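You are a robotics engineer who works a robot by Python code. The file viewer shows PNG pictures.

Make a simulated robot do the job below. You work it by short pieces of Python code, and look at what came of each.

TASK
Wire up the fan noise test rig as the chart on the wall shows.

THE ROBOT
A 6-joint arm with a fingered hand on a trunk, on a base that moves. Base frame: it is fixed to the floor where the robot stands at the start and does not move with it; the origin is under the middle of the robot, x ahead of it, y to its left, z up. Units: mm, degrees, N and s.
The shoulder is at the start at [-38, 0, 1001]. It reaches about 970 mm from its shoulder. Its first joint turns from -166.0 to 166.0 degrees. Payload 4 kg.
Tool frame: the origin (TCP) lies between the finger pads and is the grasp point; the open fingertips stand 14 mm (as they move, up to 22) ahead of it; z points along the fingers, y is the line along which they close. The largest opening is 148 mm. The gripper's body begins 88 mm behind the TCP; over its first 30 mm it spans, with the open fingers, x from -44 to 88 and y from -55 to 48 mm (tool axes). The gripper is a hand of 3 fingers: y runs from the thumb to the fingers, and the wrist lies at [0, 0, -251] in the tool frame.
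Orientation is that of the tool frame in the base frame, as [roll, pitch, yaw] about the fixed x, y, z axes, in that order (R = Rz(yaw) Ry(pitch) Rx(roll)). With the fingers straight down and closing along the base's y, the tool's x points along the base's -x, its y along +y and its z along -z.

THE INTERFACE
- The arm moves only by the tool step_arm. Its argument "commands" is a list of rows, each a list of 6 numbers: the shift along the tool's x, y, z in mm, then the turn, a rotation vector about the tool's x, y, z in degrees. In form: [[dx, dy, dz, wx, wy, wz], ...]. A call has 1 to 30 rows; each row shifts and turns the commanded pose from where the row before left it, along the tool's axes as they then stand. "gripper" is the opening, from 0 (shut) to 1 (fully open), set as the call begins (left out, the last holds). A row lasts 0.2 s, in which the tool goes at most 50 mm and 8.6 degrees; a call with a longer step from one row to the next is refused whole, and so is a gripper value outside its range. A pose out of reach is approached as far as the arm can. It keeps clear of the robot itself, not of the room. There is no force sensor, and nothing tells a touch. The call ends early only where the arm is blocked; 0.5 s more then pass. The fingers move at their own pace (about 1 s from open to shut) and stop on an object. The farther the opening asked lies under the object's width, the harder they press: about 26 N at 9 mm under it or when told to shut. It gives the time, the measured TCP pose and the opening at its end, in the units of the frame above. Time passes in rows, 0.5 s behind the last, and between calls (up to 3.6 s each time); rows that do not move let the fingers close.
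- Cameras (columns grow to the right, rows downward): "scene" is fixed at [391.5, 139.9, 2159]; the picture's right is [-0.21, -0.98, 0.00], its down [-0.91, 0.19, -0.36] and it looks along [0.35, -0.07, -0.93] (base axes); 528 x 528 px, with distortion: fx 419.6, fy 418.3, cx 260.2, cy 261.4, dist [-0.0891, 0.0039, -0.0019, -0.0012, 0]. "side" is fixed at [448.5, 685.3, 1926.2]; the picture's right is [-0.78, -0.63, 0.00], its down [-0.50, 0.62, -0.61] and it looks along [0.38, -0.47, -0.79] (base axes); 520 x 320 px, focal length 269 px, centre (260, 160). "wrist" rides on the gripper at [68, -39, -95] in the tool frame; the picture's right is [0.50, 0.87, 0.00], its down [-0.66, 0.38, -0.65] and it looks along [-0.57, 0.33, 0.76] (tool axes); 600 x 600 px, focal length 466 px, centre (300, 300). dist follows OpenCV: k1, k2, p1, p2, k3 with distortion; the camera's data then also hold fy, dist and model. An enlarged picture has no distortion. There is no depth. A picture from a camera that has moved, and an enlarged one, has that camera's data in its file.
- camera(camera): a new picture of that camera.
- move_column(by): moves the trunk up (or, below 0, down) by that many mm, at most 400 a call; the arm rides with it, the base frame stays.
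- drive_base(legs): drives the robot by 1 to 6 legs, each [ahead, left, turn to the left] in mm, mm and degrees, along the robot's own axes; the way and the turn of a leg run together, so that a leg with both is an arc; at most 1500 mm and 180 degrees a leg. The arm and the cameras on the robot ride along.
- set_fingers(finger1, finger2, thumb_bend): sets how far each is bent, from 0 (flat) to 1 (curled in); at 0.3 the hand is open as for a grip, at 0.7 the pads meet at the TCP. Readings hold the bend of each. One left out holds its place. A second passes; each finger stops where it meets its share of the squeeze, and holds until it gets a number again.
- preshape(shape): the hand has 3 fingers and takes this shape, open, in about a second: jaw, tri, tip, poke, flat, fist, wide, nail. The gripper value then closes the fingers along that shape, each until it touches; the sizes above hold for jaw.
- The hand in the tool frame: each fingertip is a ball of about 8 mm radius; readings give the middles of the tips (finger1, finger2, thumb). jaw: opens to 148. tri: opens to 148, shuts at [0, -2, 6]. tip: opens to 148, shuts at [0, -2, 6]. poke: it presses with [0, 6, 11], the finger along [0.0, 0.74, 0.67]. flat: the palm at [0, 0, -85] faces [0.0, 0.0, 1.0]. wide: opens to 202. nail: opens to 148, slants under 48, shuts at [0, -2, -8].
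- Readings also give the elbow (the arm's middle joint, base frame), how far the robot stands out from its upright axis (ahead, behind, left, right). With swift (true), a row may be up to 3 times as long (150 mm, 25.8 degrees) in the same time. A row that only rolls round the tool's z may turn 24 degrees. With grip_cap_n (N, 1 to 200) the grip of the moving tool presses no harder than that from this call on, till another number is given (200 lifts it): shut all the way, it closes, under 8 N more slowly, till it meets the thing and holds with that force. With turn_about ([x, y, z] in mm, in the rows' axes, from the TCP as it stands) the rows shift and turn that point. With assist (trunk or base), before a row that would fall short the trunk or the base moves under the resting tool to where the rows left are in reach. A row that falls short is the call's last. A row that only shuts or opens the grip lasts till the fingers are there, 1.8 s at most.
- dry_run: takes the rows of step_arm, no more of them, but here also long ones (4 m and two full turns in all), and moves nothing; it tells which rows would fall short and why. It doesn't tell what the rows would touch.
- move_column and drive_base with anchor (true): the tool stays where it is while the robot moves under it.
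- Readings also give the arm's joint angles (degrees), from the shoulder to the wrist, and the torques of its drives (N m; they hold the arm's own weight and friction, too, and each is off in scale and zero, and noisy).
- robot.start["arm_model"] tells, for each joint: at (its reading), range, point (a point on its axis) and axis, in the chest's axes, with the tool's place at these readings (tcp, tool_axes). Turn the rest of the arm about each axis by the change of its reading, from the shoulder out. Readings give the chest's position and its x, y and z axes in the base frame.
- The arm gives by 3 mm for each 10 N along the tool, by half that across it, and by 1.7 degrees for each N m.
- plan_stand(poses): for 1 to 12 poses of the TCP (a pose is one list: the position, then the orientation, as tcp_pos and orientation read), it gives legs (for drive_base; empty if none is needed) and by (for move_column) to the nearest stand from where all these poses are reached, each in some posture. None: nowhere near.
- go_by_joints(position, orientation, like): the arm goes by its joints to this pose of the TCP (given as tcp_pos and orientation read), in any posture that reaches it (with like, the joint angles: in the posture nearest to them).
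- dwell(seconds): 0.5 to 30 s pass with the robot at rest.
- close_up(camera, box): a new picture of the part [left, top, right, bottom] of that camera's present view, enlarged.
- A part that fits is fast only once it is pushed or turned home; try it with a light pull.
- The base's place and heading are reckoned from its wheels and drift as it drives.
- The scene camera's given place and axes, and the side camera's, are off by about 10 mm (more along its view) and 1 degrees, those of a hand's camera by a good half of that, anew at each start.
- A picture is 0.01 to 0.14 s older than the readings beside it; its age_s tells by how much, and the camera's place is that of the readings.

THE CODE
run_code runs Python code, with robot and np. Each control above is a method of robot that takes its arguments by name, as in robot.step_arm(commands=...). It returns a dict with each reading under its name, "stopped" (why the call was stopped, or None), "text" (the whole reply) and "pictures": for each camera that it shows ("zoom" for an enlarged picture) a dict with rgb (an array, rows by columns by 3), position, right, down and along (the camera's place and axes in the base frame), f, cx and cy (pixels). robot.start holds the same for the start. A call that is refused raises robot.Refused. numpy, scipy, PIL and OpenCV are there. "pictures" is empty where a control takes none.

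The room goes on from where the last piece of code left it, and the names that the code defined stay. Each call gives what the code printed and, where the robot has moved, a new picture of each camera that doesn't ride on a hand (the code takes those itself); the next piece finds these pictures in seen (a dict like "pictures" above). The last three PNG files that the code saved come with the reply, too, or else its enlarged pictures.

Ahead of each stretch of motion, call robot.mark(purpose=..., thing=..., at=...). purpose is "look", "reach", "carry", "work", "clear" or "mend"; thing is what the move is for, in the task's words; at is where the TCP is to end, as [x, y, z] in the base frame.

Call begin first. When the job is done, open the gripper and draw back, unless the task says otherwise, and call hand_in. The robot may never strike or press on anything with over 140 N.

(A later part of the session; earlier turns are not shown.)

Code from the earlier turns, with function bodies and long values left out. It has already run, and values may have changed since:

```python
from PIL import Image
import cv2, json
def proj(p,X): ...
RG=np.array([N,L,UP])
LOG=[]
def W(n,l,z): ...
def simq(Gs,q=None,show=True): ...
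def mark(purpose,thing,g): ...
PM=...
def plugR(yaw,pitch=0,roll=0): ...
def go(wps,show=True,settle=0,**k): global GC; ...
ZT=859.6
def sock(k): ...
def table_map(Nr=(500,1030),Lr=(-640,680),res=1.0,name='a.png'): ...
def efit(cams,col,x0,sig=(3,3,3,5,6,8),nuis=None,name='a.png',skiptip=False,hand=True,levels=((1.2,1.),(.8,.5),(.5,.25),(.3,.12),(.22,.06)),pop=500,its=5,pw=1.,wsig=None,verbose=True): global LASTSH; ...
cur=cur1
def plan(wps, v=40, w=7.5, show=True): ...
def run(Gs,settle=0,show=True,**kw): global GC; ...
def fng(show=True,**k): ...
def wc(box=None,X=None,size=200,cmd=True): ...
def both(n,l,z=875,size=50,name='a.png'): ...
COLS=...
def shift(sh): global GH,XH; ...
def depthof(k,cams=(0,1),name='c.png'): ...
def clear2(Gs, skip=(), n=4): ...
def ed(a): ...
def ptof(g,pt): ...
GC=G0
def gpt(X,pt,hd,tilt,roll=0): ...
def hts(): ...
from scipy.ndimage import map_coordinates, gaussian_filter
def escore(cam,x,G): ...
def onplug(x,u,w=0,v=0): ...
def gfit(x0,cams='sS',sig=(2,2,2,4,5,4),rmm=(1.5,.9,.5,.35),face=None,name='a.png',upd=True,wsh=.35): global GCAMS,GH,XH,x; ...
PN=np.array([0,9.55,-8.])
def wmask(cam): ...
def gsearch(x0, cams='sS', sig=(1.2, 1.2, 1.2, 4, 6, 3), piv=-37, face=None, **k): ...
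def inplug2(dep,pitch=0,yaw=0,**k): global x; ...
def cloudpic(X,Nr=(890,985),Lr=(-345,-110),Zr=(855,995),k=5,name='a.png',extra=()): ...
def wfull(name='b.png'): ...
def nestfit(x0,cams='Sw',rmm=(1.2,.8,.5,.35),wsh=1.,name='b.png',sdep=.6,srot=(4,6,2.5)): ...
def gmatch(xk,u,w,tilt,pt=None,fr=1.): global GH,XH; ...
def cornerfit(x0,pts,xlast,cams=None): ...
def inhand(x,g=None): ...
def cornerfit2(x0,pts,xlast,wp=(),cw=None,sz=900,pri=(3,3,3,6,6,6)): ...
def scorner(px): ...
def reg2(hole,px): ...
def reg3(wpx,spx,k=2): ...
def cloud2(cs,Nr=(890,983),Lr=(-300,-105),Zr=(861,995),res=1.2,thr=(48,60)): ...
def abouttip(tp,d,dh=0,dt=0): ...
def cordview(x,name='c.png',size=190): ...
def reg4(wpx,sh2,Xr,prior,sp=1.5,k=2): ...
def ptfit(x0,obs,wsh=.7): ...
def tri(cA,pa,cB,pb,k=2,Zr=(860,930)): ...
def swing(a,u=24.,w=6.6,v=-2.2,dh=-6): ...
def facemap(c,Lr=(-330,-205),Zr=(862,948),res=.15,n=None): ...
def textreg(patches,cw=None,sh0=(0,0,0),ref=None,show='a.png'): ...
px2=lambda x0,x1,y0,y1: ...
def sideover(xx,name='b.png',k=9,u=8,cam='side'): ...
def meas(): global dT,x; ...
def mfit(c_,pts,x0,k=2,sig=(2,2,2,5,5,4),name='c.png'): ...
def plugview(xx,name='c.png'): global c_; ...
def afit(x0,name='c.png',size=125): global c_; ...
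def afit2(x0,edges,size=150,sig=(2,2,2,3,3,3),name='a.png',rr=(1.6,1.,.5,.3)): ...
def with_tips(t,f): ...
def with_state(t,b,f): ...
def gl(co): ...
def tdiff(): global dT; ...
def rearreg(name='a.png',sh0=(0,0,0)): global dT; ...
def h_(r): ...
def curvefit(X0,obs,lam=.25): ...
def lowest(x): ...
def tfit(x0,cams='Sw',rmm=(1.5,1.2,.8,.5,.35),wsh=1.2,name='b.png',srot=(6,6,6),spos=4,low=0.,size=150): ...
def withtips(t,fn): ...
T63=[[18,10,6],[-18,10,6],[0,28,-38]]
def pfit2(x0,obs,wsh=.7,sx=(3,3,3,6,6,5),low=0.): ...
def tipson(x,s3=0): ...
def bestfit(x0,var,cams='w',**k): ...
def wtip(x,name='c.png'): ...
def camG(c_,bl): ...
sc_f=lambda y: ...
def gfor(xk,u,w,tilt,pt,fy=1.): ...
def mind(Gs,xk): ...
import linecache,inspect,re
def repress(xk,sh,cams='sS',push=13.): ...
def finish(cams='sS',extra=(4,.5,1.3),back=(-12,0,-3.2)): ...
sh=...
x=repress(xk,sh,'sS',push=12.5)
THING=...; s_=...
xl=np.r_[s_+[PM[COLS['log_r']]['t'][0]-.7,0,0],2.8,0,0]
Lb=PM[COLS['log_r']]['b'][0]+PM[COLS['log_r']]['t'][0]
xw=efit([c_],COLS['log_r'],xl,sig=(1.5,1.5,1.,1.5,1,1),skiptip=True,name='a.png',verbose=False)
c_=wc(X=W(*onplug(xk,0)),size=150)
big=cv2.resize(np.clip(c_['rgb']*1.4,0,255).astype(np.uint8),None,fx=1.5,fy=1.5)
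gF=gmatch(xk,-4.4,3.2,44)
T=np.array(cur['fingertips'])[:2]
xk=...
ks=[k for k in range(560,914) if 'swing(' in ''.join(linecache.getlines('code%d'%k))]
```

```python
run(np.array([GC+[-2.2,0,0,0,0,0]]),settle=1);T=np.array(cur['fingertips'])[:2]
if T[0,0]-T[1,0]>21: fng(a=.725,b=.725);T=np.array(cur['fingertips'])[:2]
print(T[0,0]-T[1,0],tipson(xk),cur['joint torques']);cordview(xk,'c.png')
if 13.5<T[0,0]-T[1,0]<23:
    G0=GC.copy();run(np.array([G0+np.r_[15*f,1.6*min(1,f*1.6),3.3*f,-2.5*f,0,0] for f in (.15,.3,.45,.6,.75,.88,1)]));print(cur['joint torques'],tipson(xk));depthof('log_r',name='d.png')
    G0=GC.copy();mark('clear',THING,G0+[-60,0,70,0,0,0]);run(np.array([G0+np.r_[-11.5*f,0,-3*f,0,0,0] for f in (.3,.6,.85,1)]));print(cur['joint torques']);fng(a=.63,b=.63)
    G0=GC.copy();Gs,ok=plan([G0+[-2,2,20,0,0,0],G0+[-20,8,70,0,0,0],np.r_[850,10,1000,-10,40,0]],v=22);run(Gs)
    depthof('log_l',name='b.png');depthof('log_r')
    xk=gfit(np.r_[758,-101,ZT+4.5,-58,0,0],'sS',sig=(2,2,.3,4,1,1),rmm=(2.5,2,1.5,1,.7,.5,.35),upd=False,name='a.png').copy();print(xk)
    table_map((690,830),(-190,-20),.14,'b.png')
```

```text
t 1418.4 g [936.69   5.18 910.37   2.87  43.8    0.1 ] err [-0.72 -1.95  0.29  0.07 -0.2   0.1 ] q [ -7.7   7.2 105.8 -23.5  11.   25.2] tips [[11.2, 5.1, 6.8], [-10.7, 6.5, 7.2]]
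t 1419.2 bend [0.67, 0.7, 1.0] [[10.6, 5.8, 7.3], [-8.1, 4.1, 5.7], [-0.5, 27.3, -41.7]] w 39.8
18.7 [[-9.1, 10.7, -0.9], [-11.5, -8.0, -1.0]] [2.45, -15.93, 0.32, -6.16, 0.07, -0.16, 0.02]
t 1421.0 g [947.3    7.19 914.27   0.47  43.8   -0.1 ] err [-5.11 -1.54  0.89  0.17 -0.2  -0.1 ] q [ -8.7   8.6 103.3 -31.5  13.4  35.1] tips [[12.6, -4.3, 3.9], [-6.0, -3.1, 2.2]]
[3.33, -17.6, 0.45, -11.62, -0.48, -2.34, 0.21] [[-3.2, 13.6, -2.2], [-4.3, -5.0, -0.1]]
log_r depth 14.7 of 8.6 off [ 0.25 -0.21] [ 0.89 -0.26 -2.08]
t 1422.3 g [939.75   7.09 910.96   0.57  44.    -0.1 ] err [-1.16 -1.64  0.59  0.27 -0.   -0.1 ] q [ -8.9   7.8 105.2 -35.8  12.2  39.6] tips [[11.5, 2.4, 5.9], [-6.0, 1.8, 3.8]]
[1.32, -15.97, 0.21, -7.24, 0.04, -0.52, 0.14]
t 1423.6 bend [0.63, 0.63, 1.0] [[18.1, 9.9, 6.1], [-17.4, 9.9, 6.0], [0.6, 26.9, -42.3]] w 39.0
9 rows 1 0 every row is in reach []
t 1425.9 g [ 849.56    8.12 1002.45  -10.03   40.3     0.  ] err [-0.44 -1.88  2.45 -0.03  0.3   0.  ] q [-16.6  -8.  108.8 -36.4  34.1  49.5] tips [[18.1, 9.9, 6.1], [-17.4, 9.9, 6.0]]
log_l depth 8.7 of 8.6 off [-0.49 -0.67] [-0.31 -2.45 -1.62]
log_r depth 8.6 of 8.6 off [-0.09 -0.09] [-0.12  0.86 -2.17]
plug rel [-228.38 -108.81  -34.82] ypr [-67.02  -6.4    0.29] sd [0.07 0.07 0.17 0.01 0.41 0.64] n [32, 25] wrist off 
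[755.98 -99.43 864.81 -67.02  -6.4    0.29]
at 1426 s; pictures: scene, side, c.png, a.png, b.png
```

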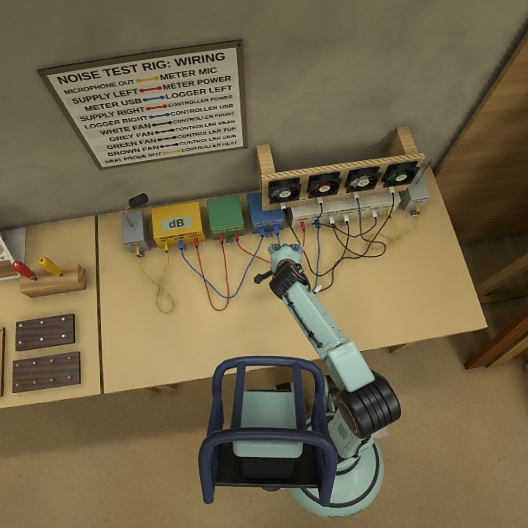

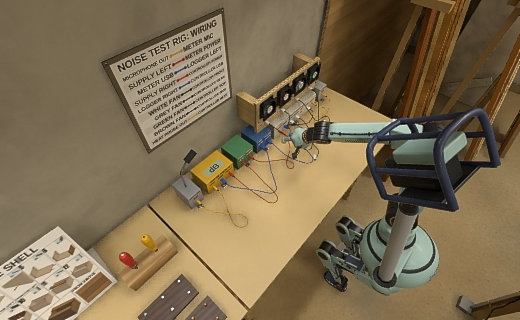

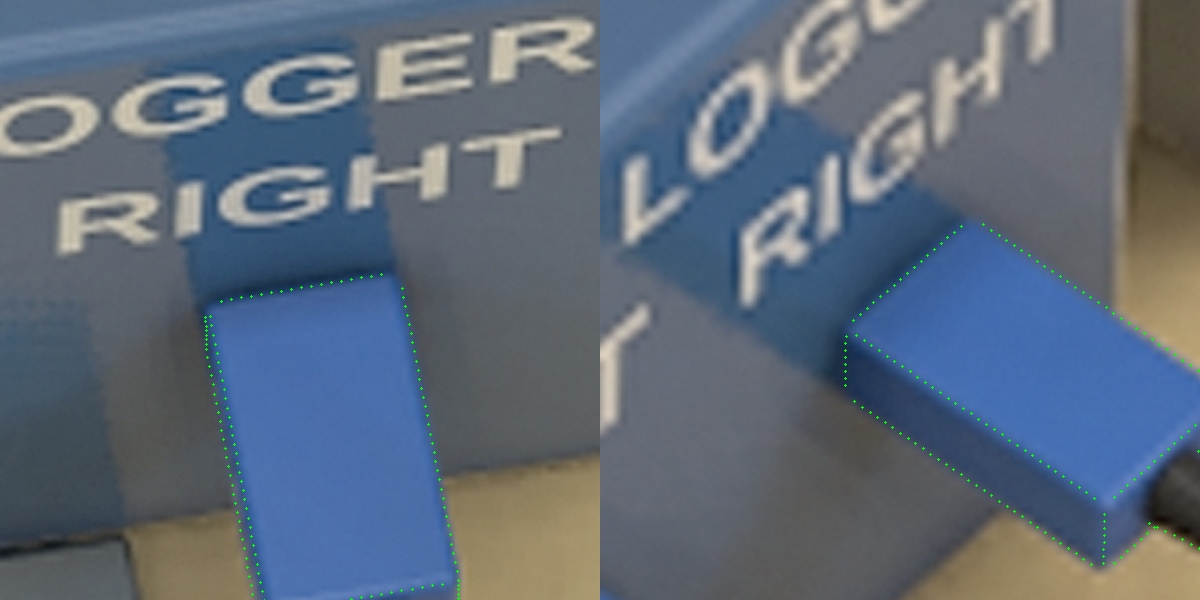

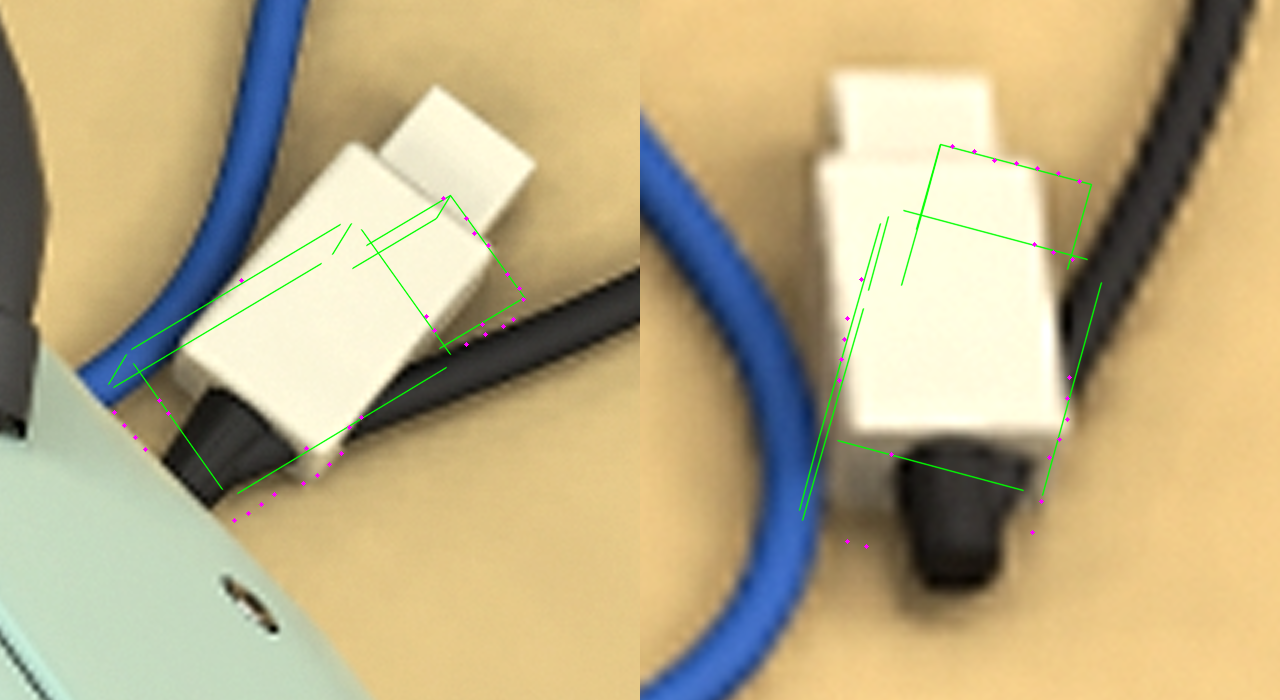

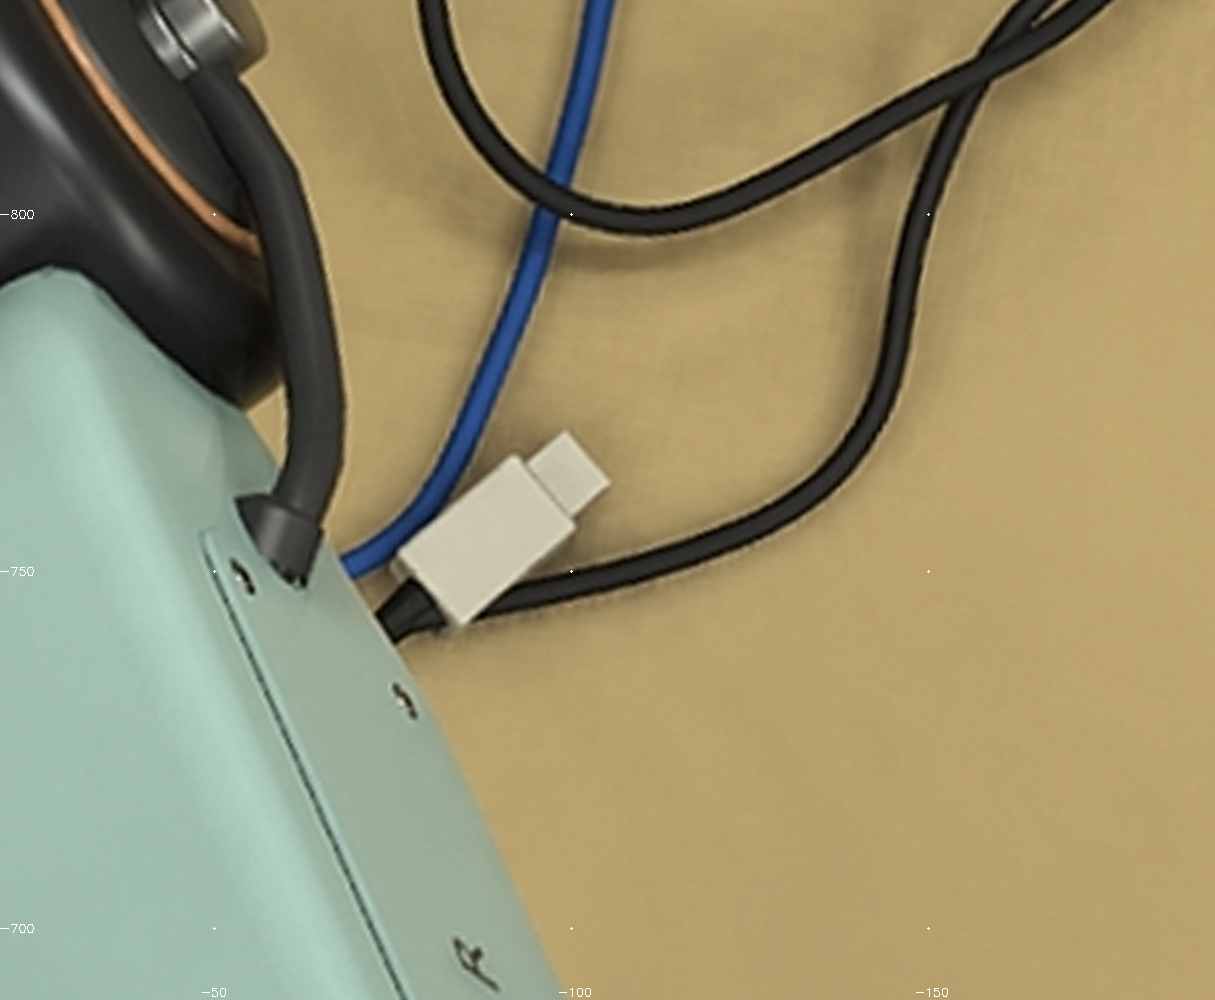

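```python
key='c_top';s_=sock(key);THING="green fan's plug for controller top"
xk=gfit(np.r_[763,-101,ZT+4.5,-50,0,0],'sS',sig=(2,2,.3,4,1,1),rmm=(2.5,2,1.5,1,.7,.5,.35),upd=False,name='a.png').copy();print(xk)
xk[4:]=0;xk[2]=ZT+4.5
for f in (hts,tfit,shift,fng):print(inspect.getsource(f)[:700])
g=gpt(onplug(xk,36,46,3),PN,xk[3]+2,30);mark('reach',THING,gpt(onplug(xk,24,7),PN,xk[3],30))
Gs,ok=plan([g+[8,14,45,8,3,0],g],v=18,w=6);simq(Gs)
run(Gs,gripper=.15,grip_cap_n=8,settle=1);fng(t=1)
r_=tfit(xk);print(r_,hts(),cur['bend'],cur['fingertips']);wfull('c.png')
```

```text
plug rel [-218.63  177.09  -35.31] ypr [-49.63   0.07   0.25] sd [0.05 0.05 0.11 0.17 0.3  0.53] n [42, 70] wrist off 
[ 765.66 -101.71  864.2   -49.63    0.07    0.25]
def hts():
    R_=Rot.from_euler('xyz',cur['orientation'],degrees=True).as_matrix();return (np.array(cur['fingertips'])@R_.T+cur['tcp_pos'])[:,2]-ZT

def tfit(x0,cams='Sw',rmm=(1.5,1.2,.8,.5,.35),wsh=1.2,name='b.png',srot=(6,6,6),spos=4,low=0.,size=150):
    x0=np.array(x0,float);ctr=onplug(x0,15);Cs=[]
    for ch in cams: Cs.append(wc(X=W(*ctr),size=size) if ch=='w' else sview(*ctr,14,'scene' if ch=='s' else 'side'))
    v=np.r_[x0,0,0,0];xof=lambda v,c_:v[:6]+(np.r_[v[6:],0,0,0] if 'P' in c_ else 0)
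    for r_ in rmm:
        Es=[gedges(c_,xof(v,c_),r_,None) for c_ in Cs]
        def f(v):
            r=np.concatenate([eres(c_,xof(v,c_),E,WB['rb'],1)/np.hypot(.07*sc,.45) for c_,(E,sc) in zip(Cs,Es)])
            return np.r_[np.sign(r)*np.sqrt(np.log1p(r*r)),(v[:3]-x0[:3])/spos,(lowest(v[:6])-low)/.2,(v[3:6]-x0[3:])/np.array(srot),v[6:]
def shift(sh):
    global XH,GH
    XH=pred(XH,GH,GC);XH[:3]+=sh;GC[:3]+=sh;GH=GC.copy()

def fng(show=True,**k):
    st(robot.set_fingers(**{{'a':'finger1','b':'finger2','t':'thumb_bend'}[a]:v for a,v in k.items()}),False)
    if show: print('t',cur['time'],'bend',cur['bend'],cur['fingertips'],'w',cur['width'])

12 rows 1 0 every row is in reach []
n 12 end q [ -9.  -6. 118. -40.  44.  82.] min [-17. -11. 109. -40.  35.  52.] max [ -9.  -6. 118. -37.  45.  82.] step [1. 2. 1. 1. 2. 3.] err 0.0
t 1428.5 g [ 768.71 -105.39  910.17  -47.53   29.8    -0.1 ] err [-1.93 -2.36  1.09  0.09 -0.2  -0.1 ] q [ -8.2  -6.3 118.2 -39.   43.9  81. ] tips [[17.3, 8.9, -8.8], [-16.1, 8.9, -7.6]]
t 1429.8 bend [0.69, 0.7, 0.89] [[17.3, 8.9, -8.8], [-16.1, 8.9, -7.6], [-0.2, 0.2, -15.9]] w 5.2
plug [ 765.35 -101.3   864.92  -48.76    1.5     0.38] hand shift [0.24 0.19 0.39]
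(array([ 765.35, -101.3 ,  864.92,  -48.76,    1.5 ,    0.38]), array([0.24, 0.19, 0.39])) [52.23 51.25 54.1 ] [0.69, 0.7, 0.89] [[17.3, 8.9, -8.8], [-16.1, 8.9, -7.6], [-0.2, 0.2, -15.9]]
at 1430 s; pictures: scene, side, a.png, b.png, c.png
```

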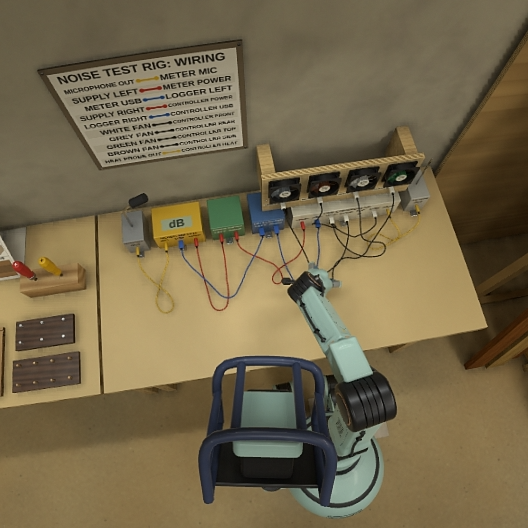

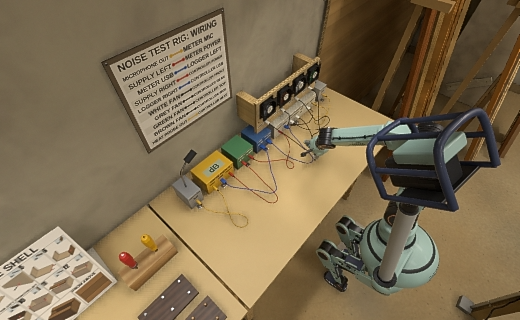

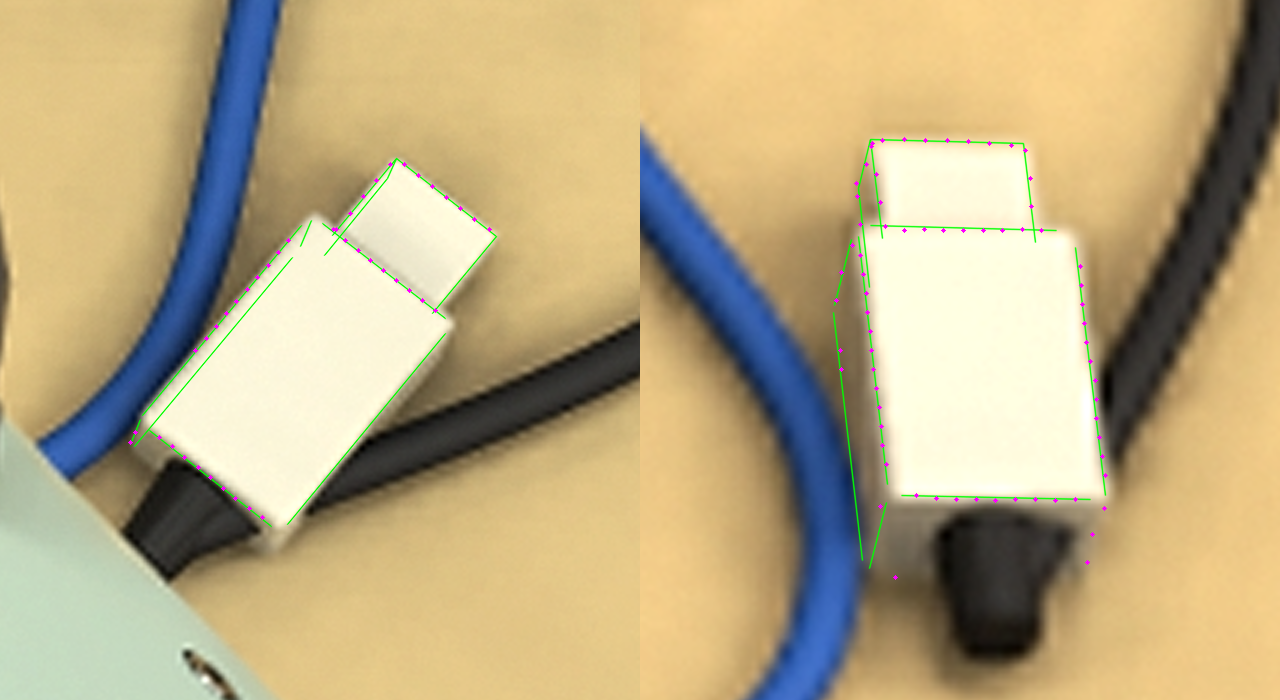

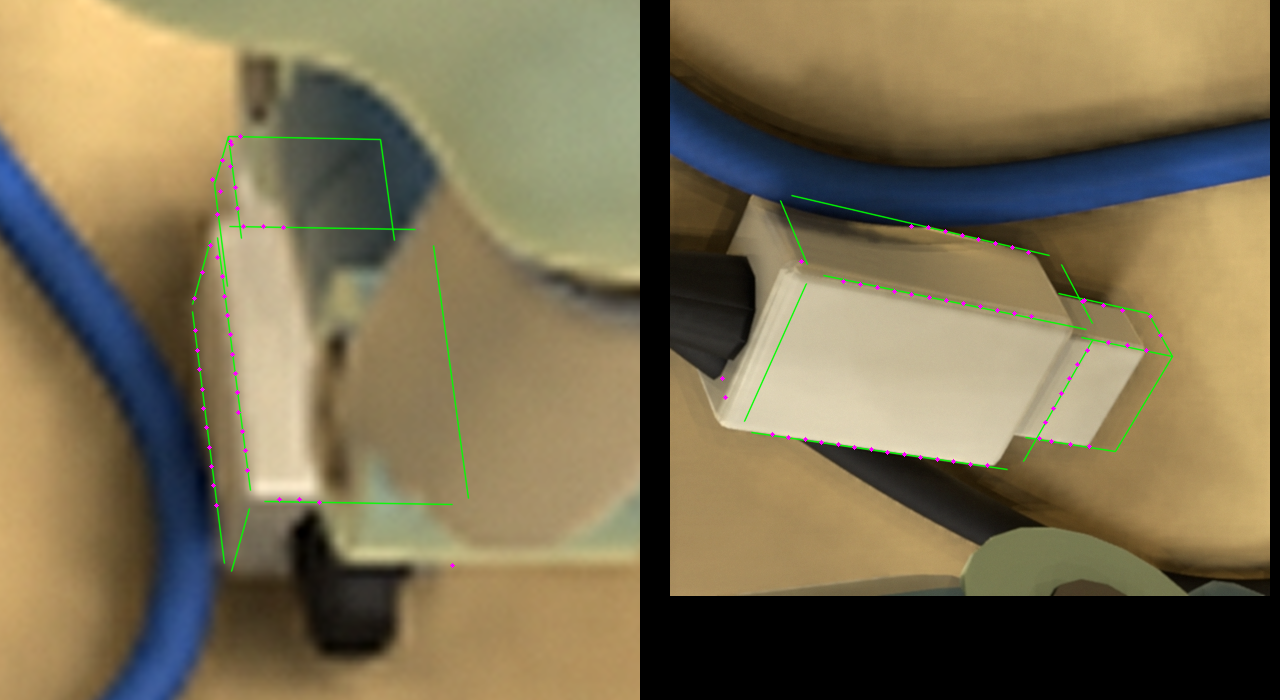

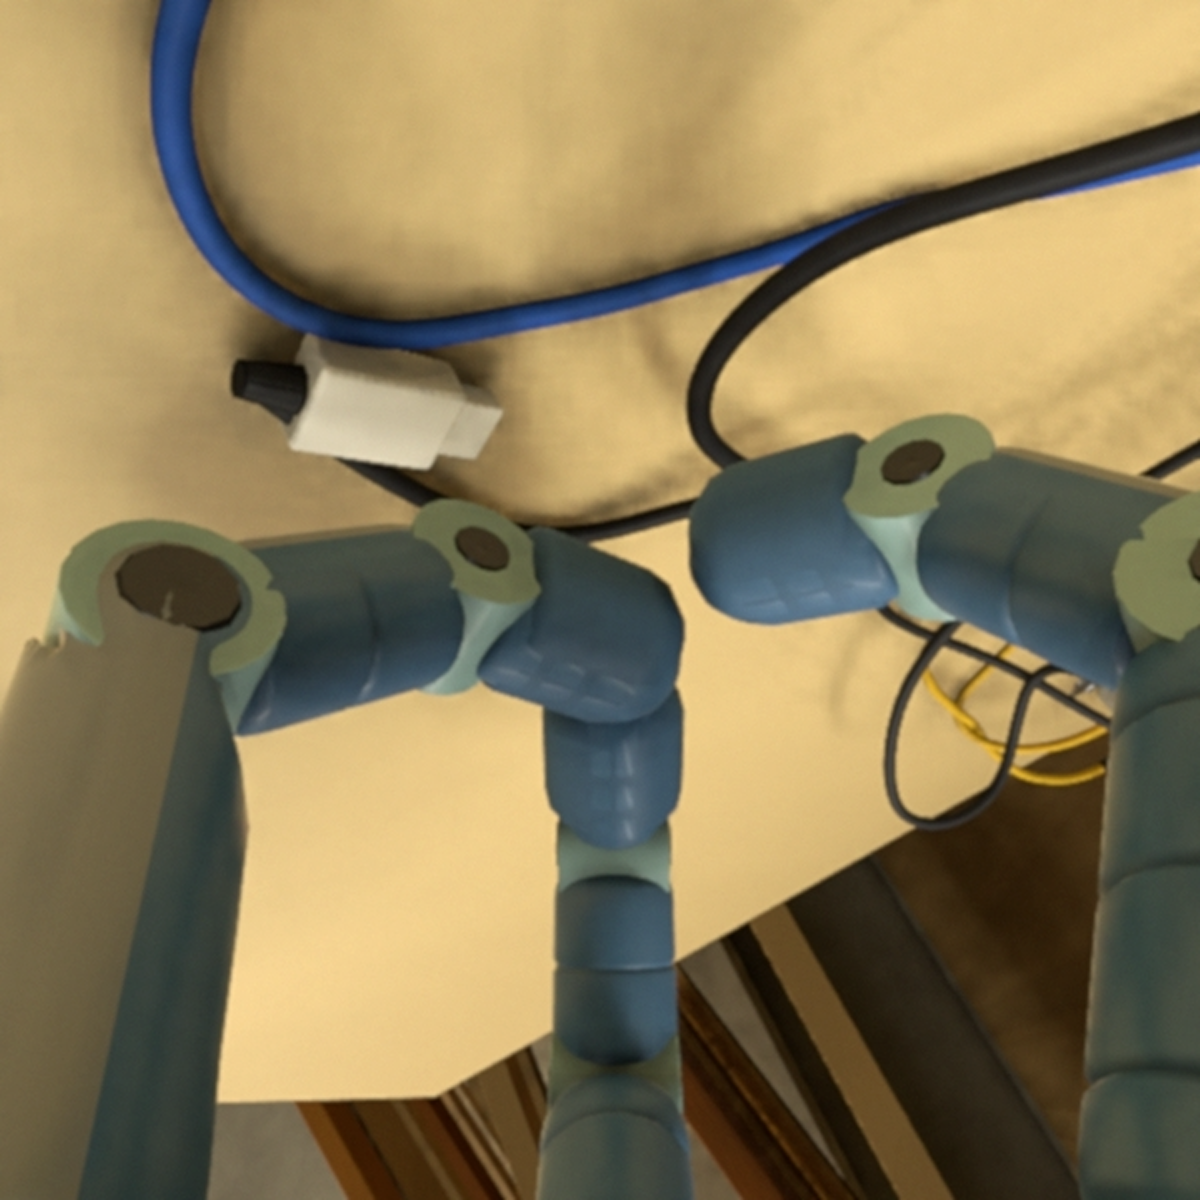

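```python
print([ (l.get('bend'),l.get('fingertips')) for l in LOG if l.get('bend') and .8<l['bend'][2]<.97 and l['bend'][0]<.71][-60::15])
shift(RG@plugR(xk[3],0,0)@[1.2,0,0]+[0,0,.4]);Bp=onplug(xk,-9,0)
wps=[swing(0,41,24,3,2)[0],swing(0,41,7.5,3,2)[0],swing(1,33,7.3,1.5,1)[0],swing(3,26,7.2,.5,1)[0]]+[swing(a,24.5,7.,1.,dh=3)[0] for a in (15,27,39,50,60)]
Gs,ok=plan(wps,v=11,w=5);simq(Gs)
if ok:
    mark('work',THING,Gs[-1]);run(Gs,settle=1);print(cur['bend'],cur['fingertips'],hts())
    xs=swing(52)[1];x=gfit(xs,'w',sig=(2,2,.3,8,1,1),rmm=(2.5,2,1.5,.9,.5,.35),upd=False);print(xs,x)
    wfull('c.png');both(*(xs[:3]+[-20,0,0]),55,'b.png')
```

```text
[([0.68, 0.68, 0.92], [[17.8, 10.5, -8.4], [-17.6, 11.2, -7.8], [0.7, 8.8, -21.8]]), ([0.7, 0.7, 0.94], [[11.3, 7.7, -0.2], [-11.0, 7.1, -0.6], [-0.5, 17.4, -29.1]])]
19 rows 1 0 every row is in reach []
n 19 end q [  7.  -8. 128.  33.  21. -48.] min [ -9.  -8. 118. -45.  17. -48.] max [  7.  -2. 129.  33.  43.  89.] step [ 2.  1.  2. 12.  3. 17.] err 0.0
t 1434.3 g [770.05 -66.5  870.38  13.17  30.1    0.1 ] err [-1.39 -1.11  0.31 -0.21  0.1   0.1 ] q [  7.   -8.1 128.2  32.9  21.4 -47.9] tips [[17.3, 8.9, -8.8], [-16.5, 9.0, -8.1]]
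[0.69, 0.7, 1.0] [[17.3, 8.9, -8.8], [-16.5, 9.0, -8.1], [-0.7, 26.3, -42.5]] [12.21 11.59 50.06]
plug rel [-205.94  210.21  -36.44] ypr [-0.75 -5.3   3.33] sd [0.86 0.49 0.53 0.45 0.25 1.28] n [28] wrist off [-0.03  0.05  0.69]
[779.37 -70.38 864.1    2.37   0.     0.  ] [778.35 -68.59 863.07  -0.75  -5.3    3.33]
at 1434 s; pictures: scene, side, a.png, c.png, b.png
```

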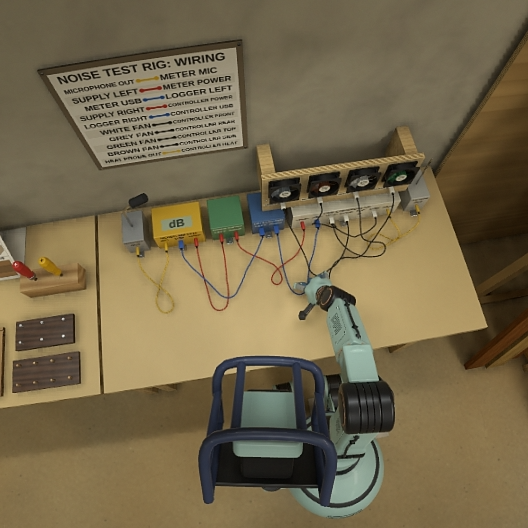

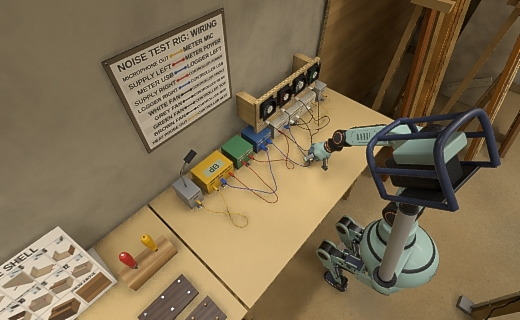

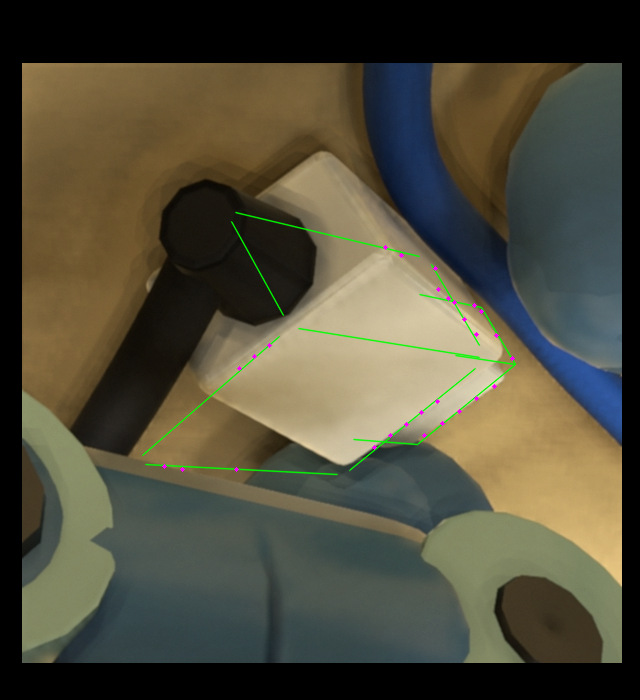

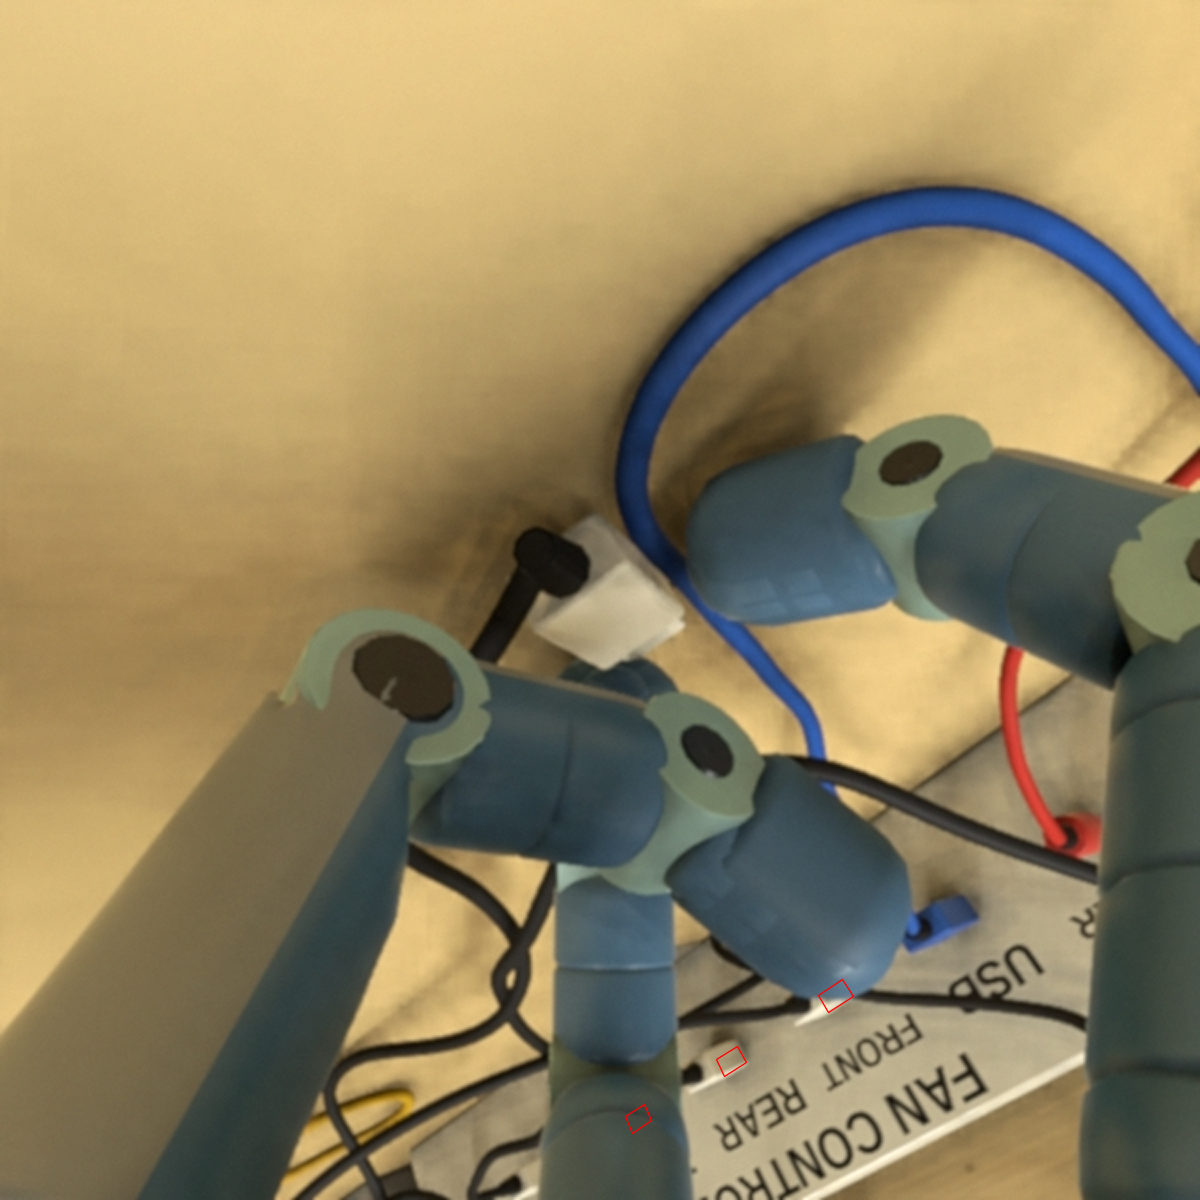

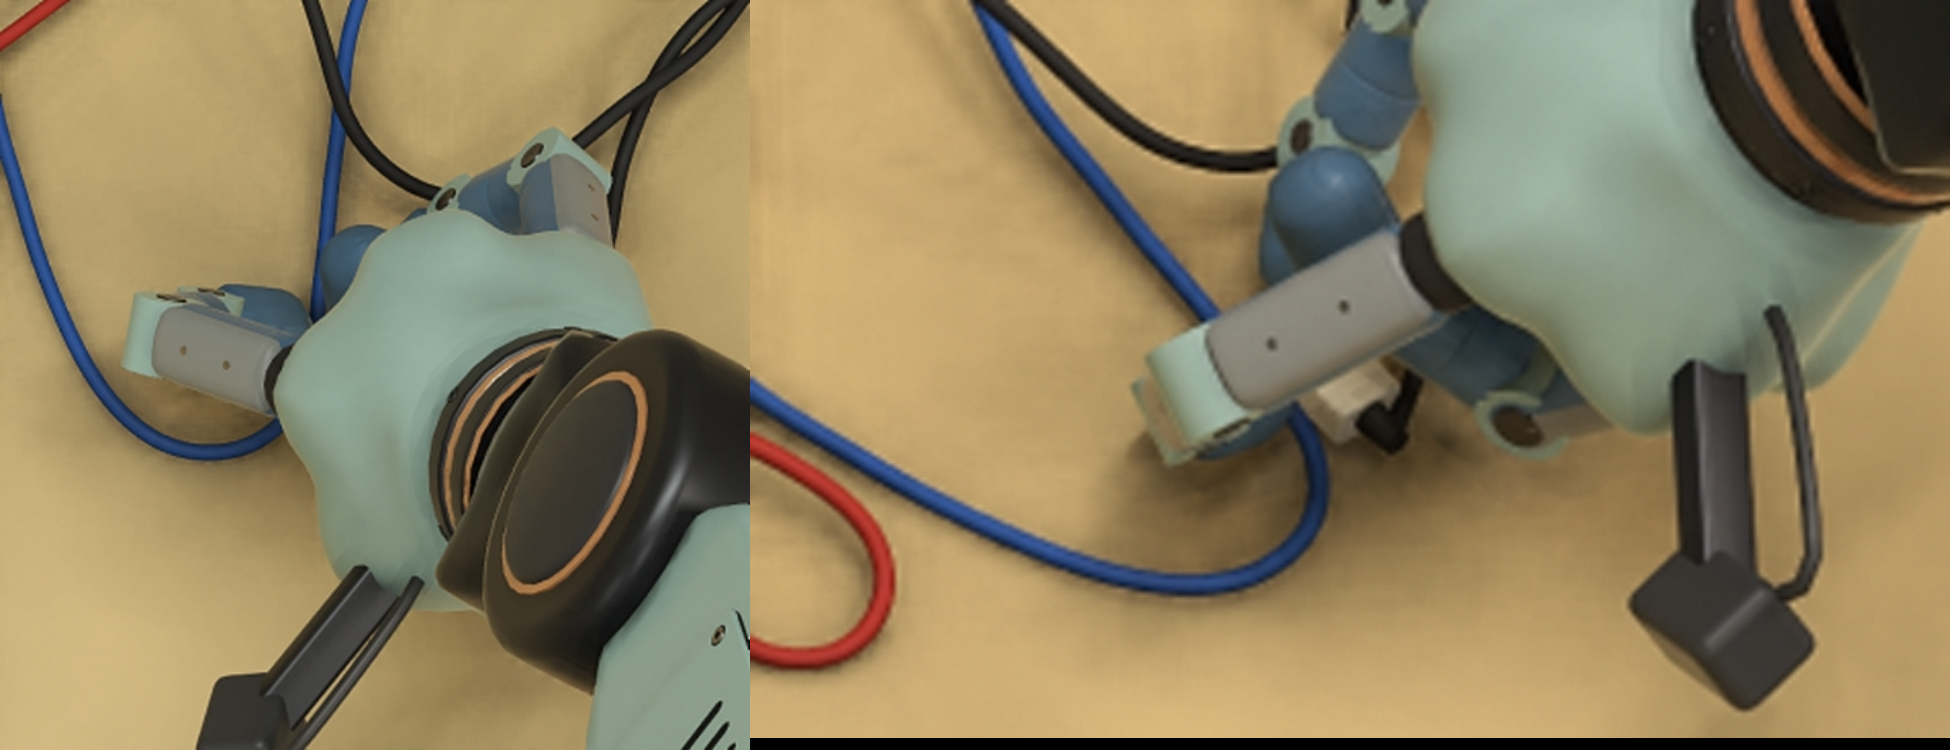

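```python
x0=np.r_[779,-72,ZT+4.5,-27,0,0]
go([GC+[0,1,10,-2,0,0],gpt(onplug(x0,8,30,0),PN,-22,30)],cmd=True,v=12,w=6,settle=1)
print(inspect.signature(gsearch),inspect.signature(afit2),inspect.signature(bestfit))
c_=wc(X=W(*onplug(x0,12)),size=170);im=gaussian_filter(c_['rgb'].astype(float),(4,4,0));gy,gx=np.gradient(im,axis=(0,1));Gr=(gx*4,gy*4)
cand=[np.r_[x0[:3]+[a,b,0],x0[3]+c,0,0] for a in np.arange(-6,6.1,1) for b in np.arange(-7,7.1,1) for c in (-12,-8,-4,0,4,8,12)]
xb=max(cand,key=lambda q:escore(c_,q,Gr));print(xb)
xk=gfit(xb,'w',sig=(1.5,1.5,.3,4,.5,.5),rmm=(1.5,.9,.5,.35),upd=False).copy();print(xk,hts())
def wmap(Nr,Lr,res=.14,z=2.2,name='c.png',xs=()):
    c=wc(X=W(np.mean(Nr),np.mean(Lr),ZT),size=600) if 0 else None
    c=wc(X=W(np.mean(Nr),np.mean(Lr),ZT),size=420)
    nn,ll=np.meshgrid(np.arange(Nr[1],Nr[0],-res),np.arange(Lr[1],Lr[0],-res),indexing='ij')
    uv=proj(c,np.stack([nn,ll,np.full_like(nn,ZT+z)],-1).reshape(-1,3)@RG).reshape(nn.shape+(2,)).astype(np.float32)
    im=np.clip(cv2.remap(c['rgb'],uv[...,0],uv[...,1],cv2.INTER_LINEAR)*1.3,0,255).astype(np.uint8);px=lambda n,l:(int((Lr[1]-l)/res),int((Nr[1]-n)/res))
    for n in range(int(Nr[0]),int(Nr[1]),10):
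        for l in range(int(Lr[0]),int(Lr[1]),10): cv2.circle(im,px(n,l),2,(255,255,255),-1)
        cv2.putText(im,str(n),px(n,Lr[1]),0,.5,(0,255,0),1)
    for l in range(int(Lr[0]),int(Lr[1]),10): cv2.putText(im,str(l),px(Nr[0]+1,l+2),0,.5,(0,255,0),1)
    for x_ in xs: cv2.polylines(im,[np.array([px(*onplug(x_,u,0,v)[:2]) for u,v in ((0,7),(22,7),(22,4.8),(30,4.8),(30,-4.8),(22,-4.8),(22,-7),(0,-7),(0,-3),(-9,-2),(-9,2),(0,3))])],True,(255,0,0),1)
    Image.fromarray(im).save(name)
wmap((700,820),(-140,-10),xs=[xk]);both(760,-75,865,55,'b.png')
```

```text
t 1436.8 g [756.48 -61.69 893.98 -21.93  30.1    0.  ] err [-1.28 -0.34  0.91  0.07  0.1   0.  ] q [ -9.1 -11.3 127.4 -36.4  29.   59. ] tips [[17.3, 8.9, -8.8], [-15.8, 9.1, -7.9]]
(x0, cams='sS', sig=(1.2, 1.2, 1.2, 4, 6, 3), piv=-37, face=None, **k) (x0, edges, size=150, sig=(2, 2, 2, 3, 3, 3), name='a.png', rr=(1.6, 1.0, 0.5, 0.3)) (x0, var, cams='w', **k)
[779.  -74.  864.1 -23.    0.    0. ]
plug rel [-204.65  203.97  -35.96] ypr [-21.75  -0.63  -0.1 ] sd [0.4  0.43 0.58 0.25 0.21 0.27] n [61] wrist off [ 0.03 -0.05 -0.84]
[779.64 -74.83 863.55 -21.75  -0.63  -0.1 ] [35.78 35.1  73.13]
at 1437 s; pictures: scene, side, a.png, c.png, b.png
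```

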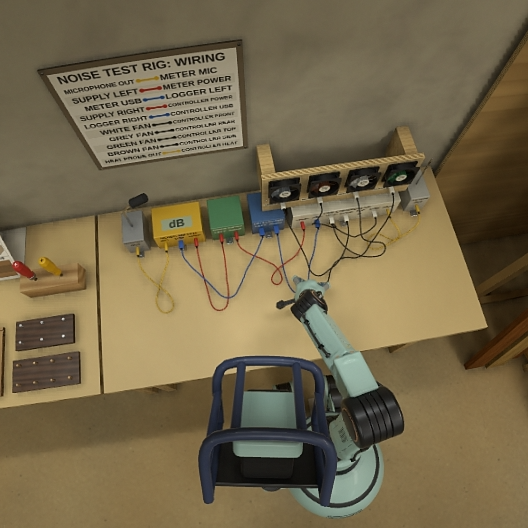

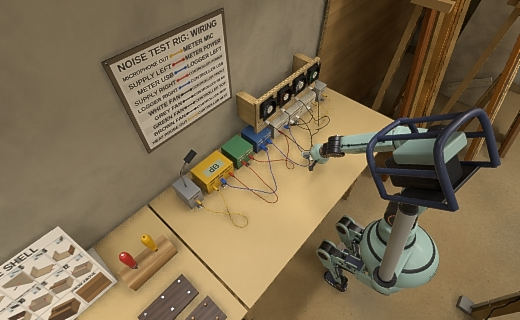

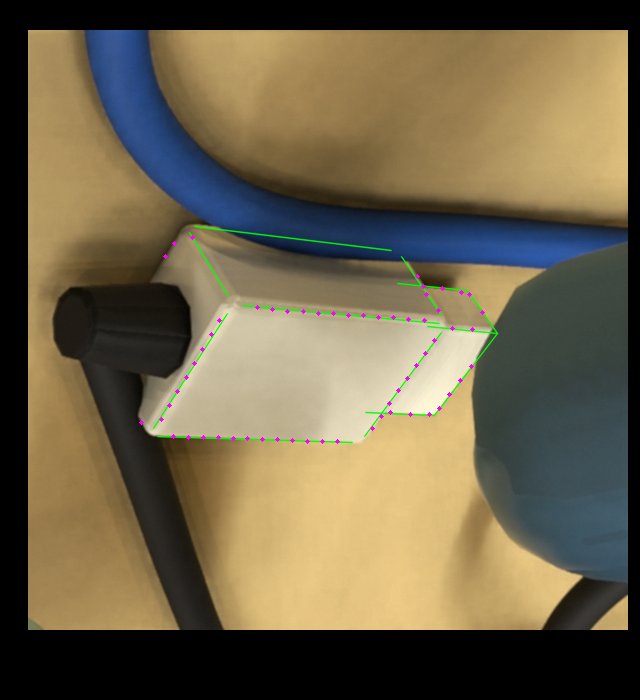

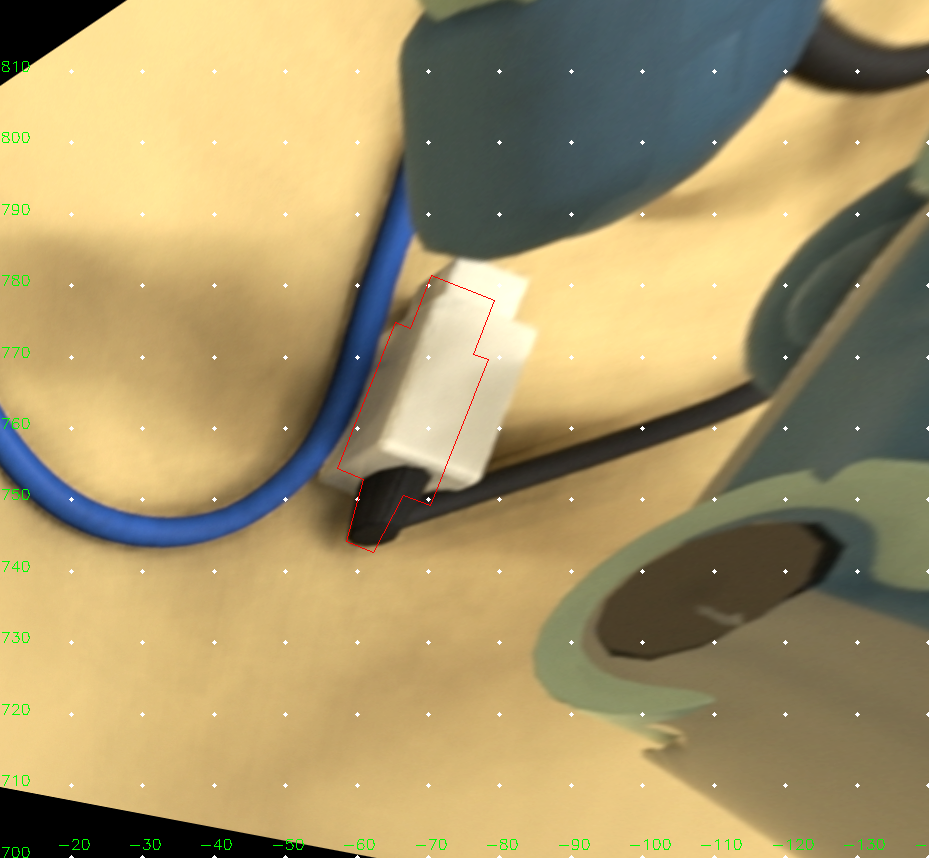

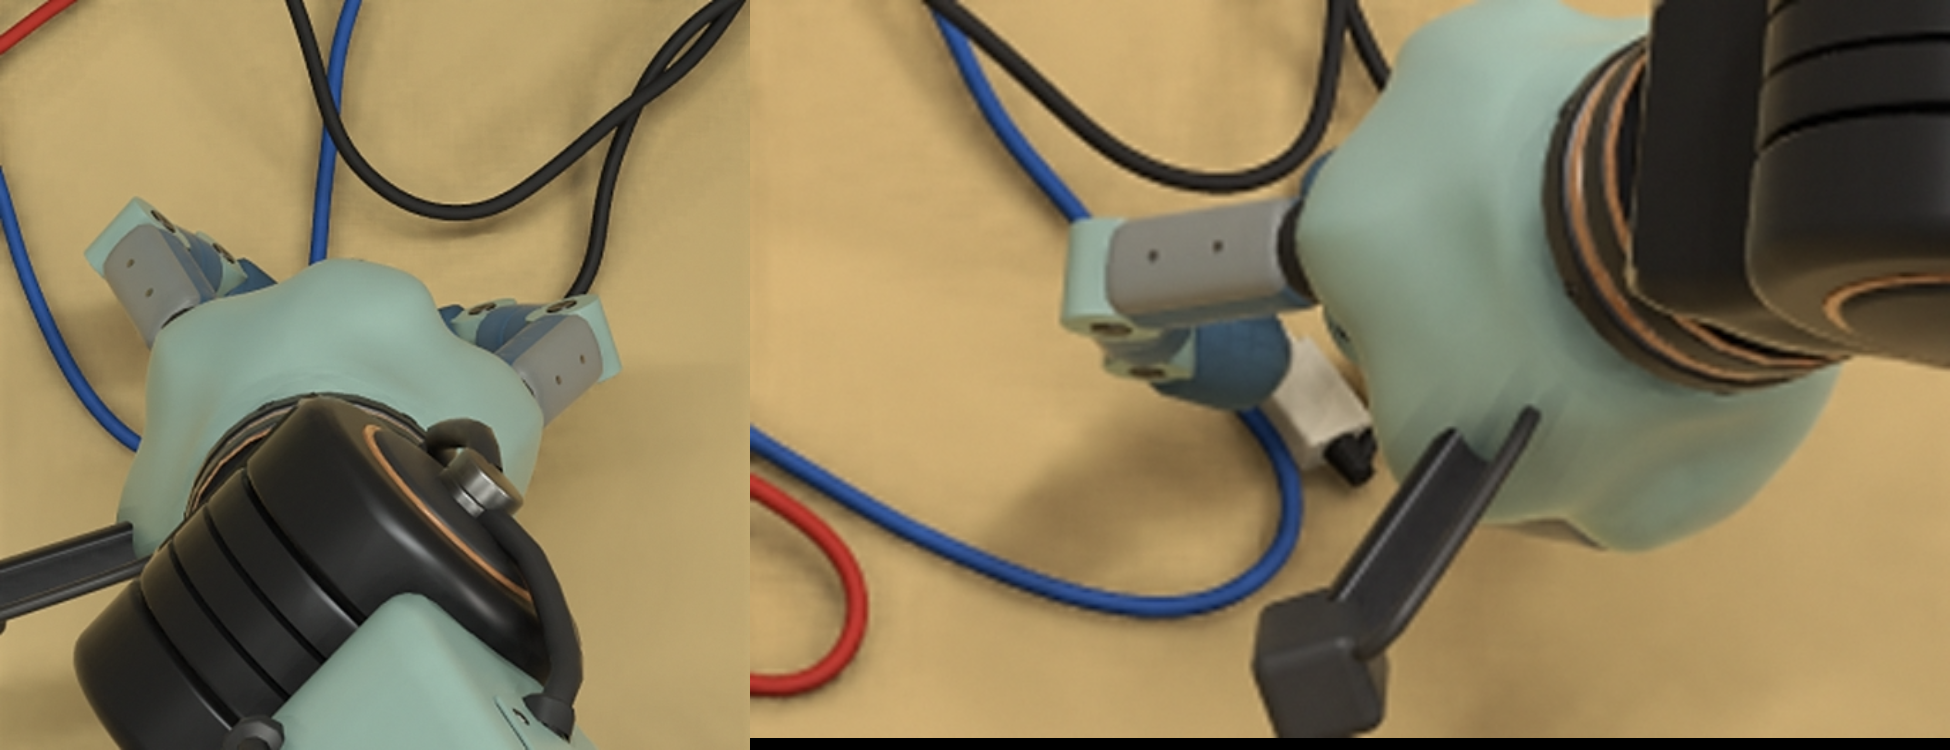

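```python
xk=np.r_[779.6,-74.9,ZT+4.5,-21.8,0,0];P0=onplug(xk,2.5,10.3,.3)
dv=lambda a:np.array([np.cos(np.radians(a)),np.sin(np.radians(a)),0])
wps=[gpt(P0+[0,0,7],PN,-21,30),gpt(P0,PN,-20,30),gpt(P0+10*dv(-110),PN,-14,30),gpt(P0+10*dv(-110)+11*dv(-103),PN,-6,30),gpt(P0+10*dv(-110)+11*dv(-103)+11*dv(-95),PN,2,30)]
Gs,ok=plan(wps,v=9,w=5);simq(Gs)
def wsearch(x0,dn=6,dl=7,dy=(-12,-8,-4,0,4,8,12),st_=1.):
    c_=wc(X=W(*onplug(x0,12)),size=190);im=gaussian_filter(c_['rgb'].astype(float),(4,4,0));gy,gx=np.gradient(im,axis=(0,1));Gr=(gx*4,gy*4);R0=onplug(x0,4);cand=[]
    for c in dy:
        ax=RG@plugR(x0[3]+c,0,0)@[26,0,0]
        cand+=[np.r_[R0+[a,b,0]+ax,x0[3]+c,0,0] for a in np.arange(-dn,dn+.1,st_) for b in np.arange(-dl,dl+.1,st_)]
    xb=max(cand,key=lambda q:escore(c_,q,Gr));print(xb)
    return gfit(xb,'w',sig=(1.5,1.5,.3,4,.5,.5),rmm=(1.5,.9,.5,.35),upd=False).copy()
if ok:
    mark('work',THING,Gs[-1]);run(Gs,settle=0);print(hts(),cur['fingertips'])
    Pe=ptof(GC,PN);go([GC+[0,-1,6,0,0,0],GC+[0,-1,16,0,0,0]],cmd=True,v=10,settle=1)
    x0=np.r_[Pe[:2]+(RG@plugR(5,0,0)@[29,0,0])[:2],ZT+4.5,5,0,0]
    xk=wsearch(x0,8,5,np.arange(-30,41,5));print(xk);wmap((700,820),(-160,-30),xs=[xk]);wfull('b.png')
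```

```text
9 rows 1 0 every row is in reach []
n 9 end q [  8. -12. 133.  23.  18. -30.] min [ -9. -12. 128. -39.  17. -30.] max [  8. -10. 133.  23.  28.  60.] step [ 4.  1.  1. 17.  4. 23.] err 0.0
t 1439.1 g [742.68 -96.72 875.38   1.87  30.     0.2 ] err [-2.87 -1.17  2.   -0.13  0.    0.2 ] q [  8.9 -12.4 132.6  23.3  18.6 -30.4] tips [[17.3, 8.9, -8.8], [-15.8, 9.1, -7.9]]
[17.23 16.44 54.89] [[17.3, 8.9, -8.8], [-15.8, 9.1, -7.9], [-0.3, 26.5, -42.2]]
t 1440.1 g [742.53 -97.63 890.38   1.87  30.     0.2 ] err [-3.02 -1.08  1.   -0.13  0.    0.2 ] q [  9.2 -14.  131.3  20.8  21.4 -27.9] tips [[17.3, 8.9, -8.8], [-15.8, 9.1, -7.9]]
[780.88 -80.23 864.1   25.     0.     0.  ]
plug rel [-204.78  200.97  -35.65] ypr [31.98 -0.36  1.28] sd [0.47 0.44 0.33 0.73 0.55 0.75] n [21] wrist off [-0.03  0.04 -0.21]
[779.51 -77.83 863.86  31.98  -0.36   1.28]
at 1440 s; pictures: scene, side, a.png, c.png, b.png
```

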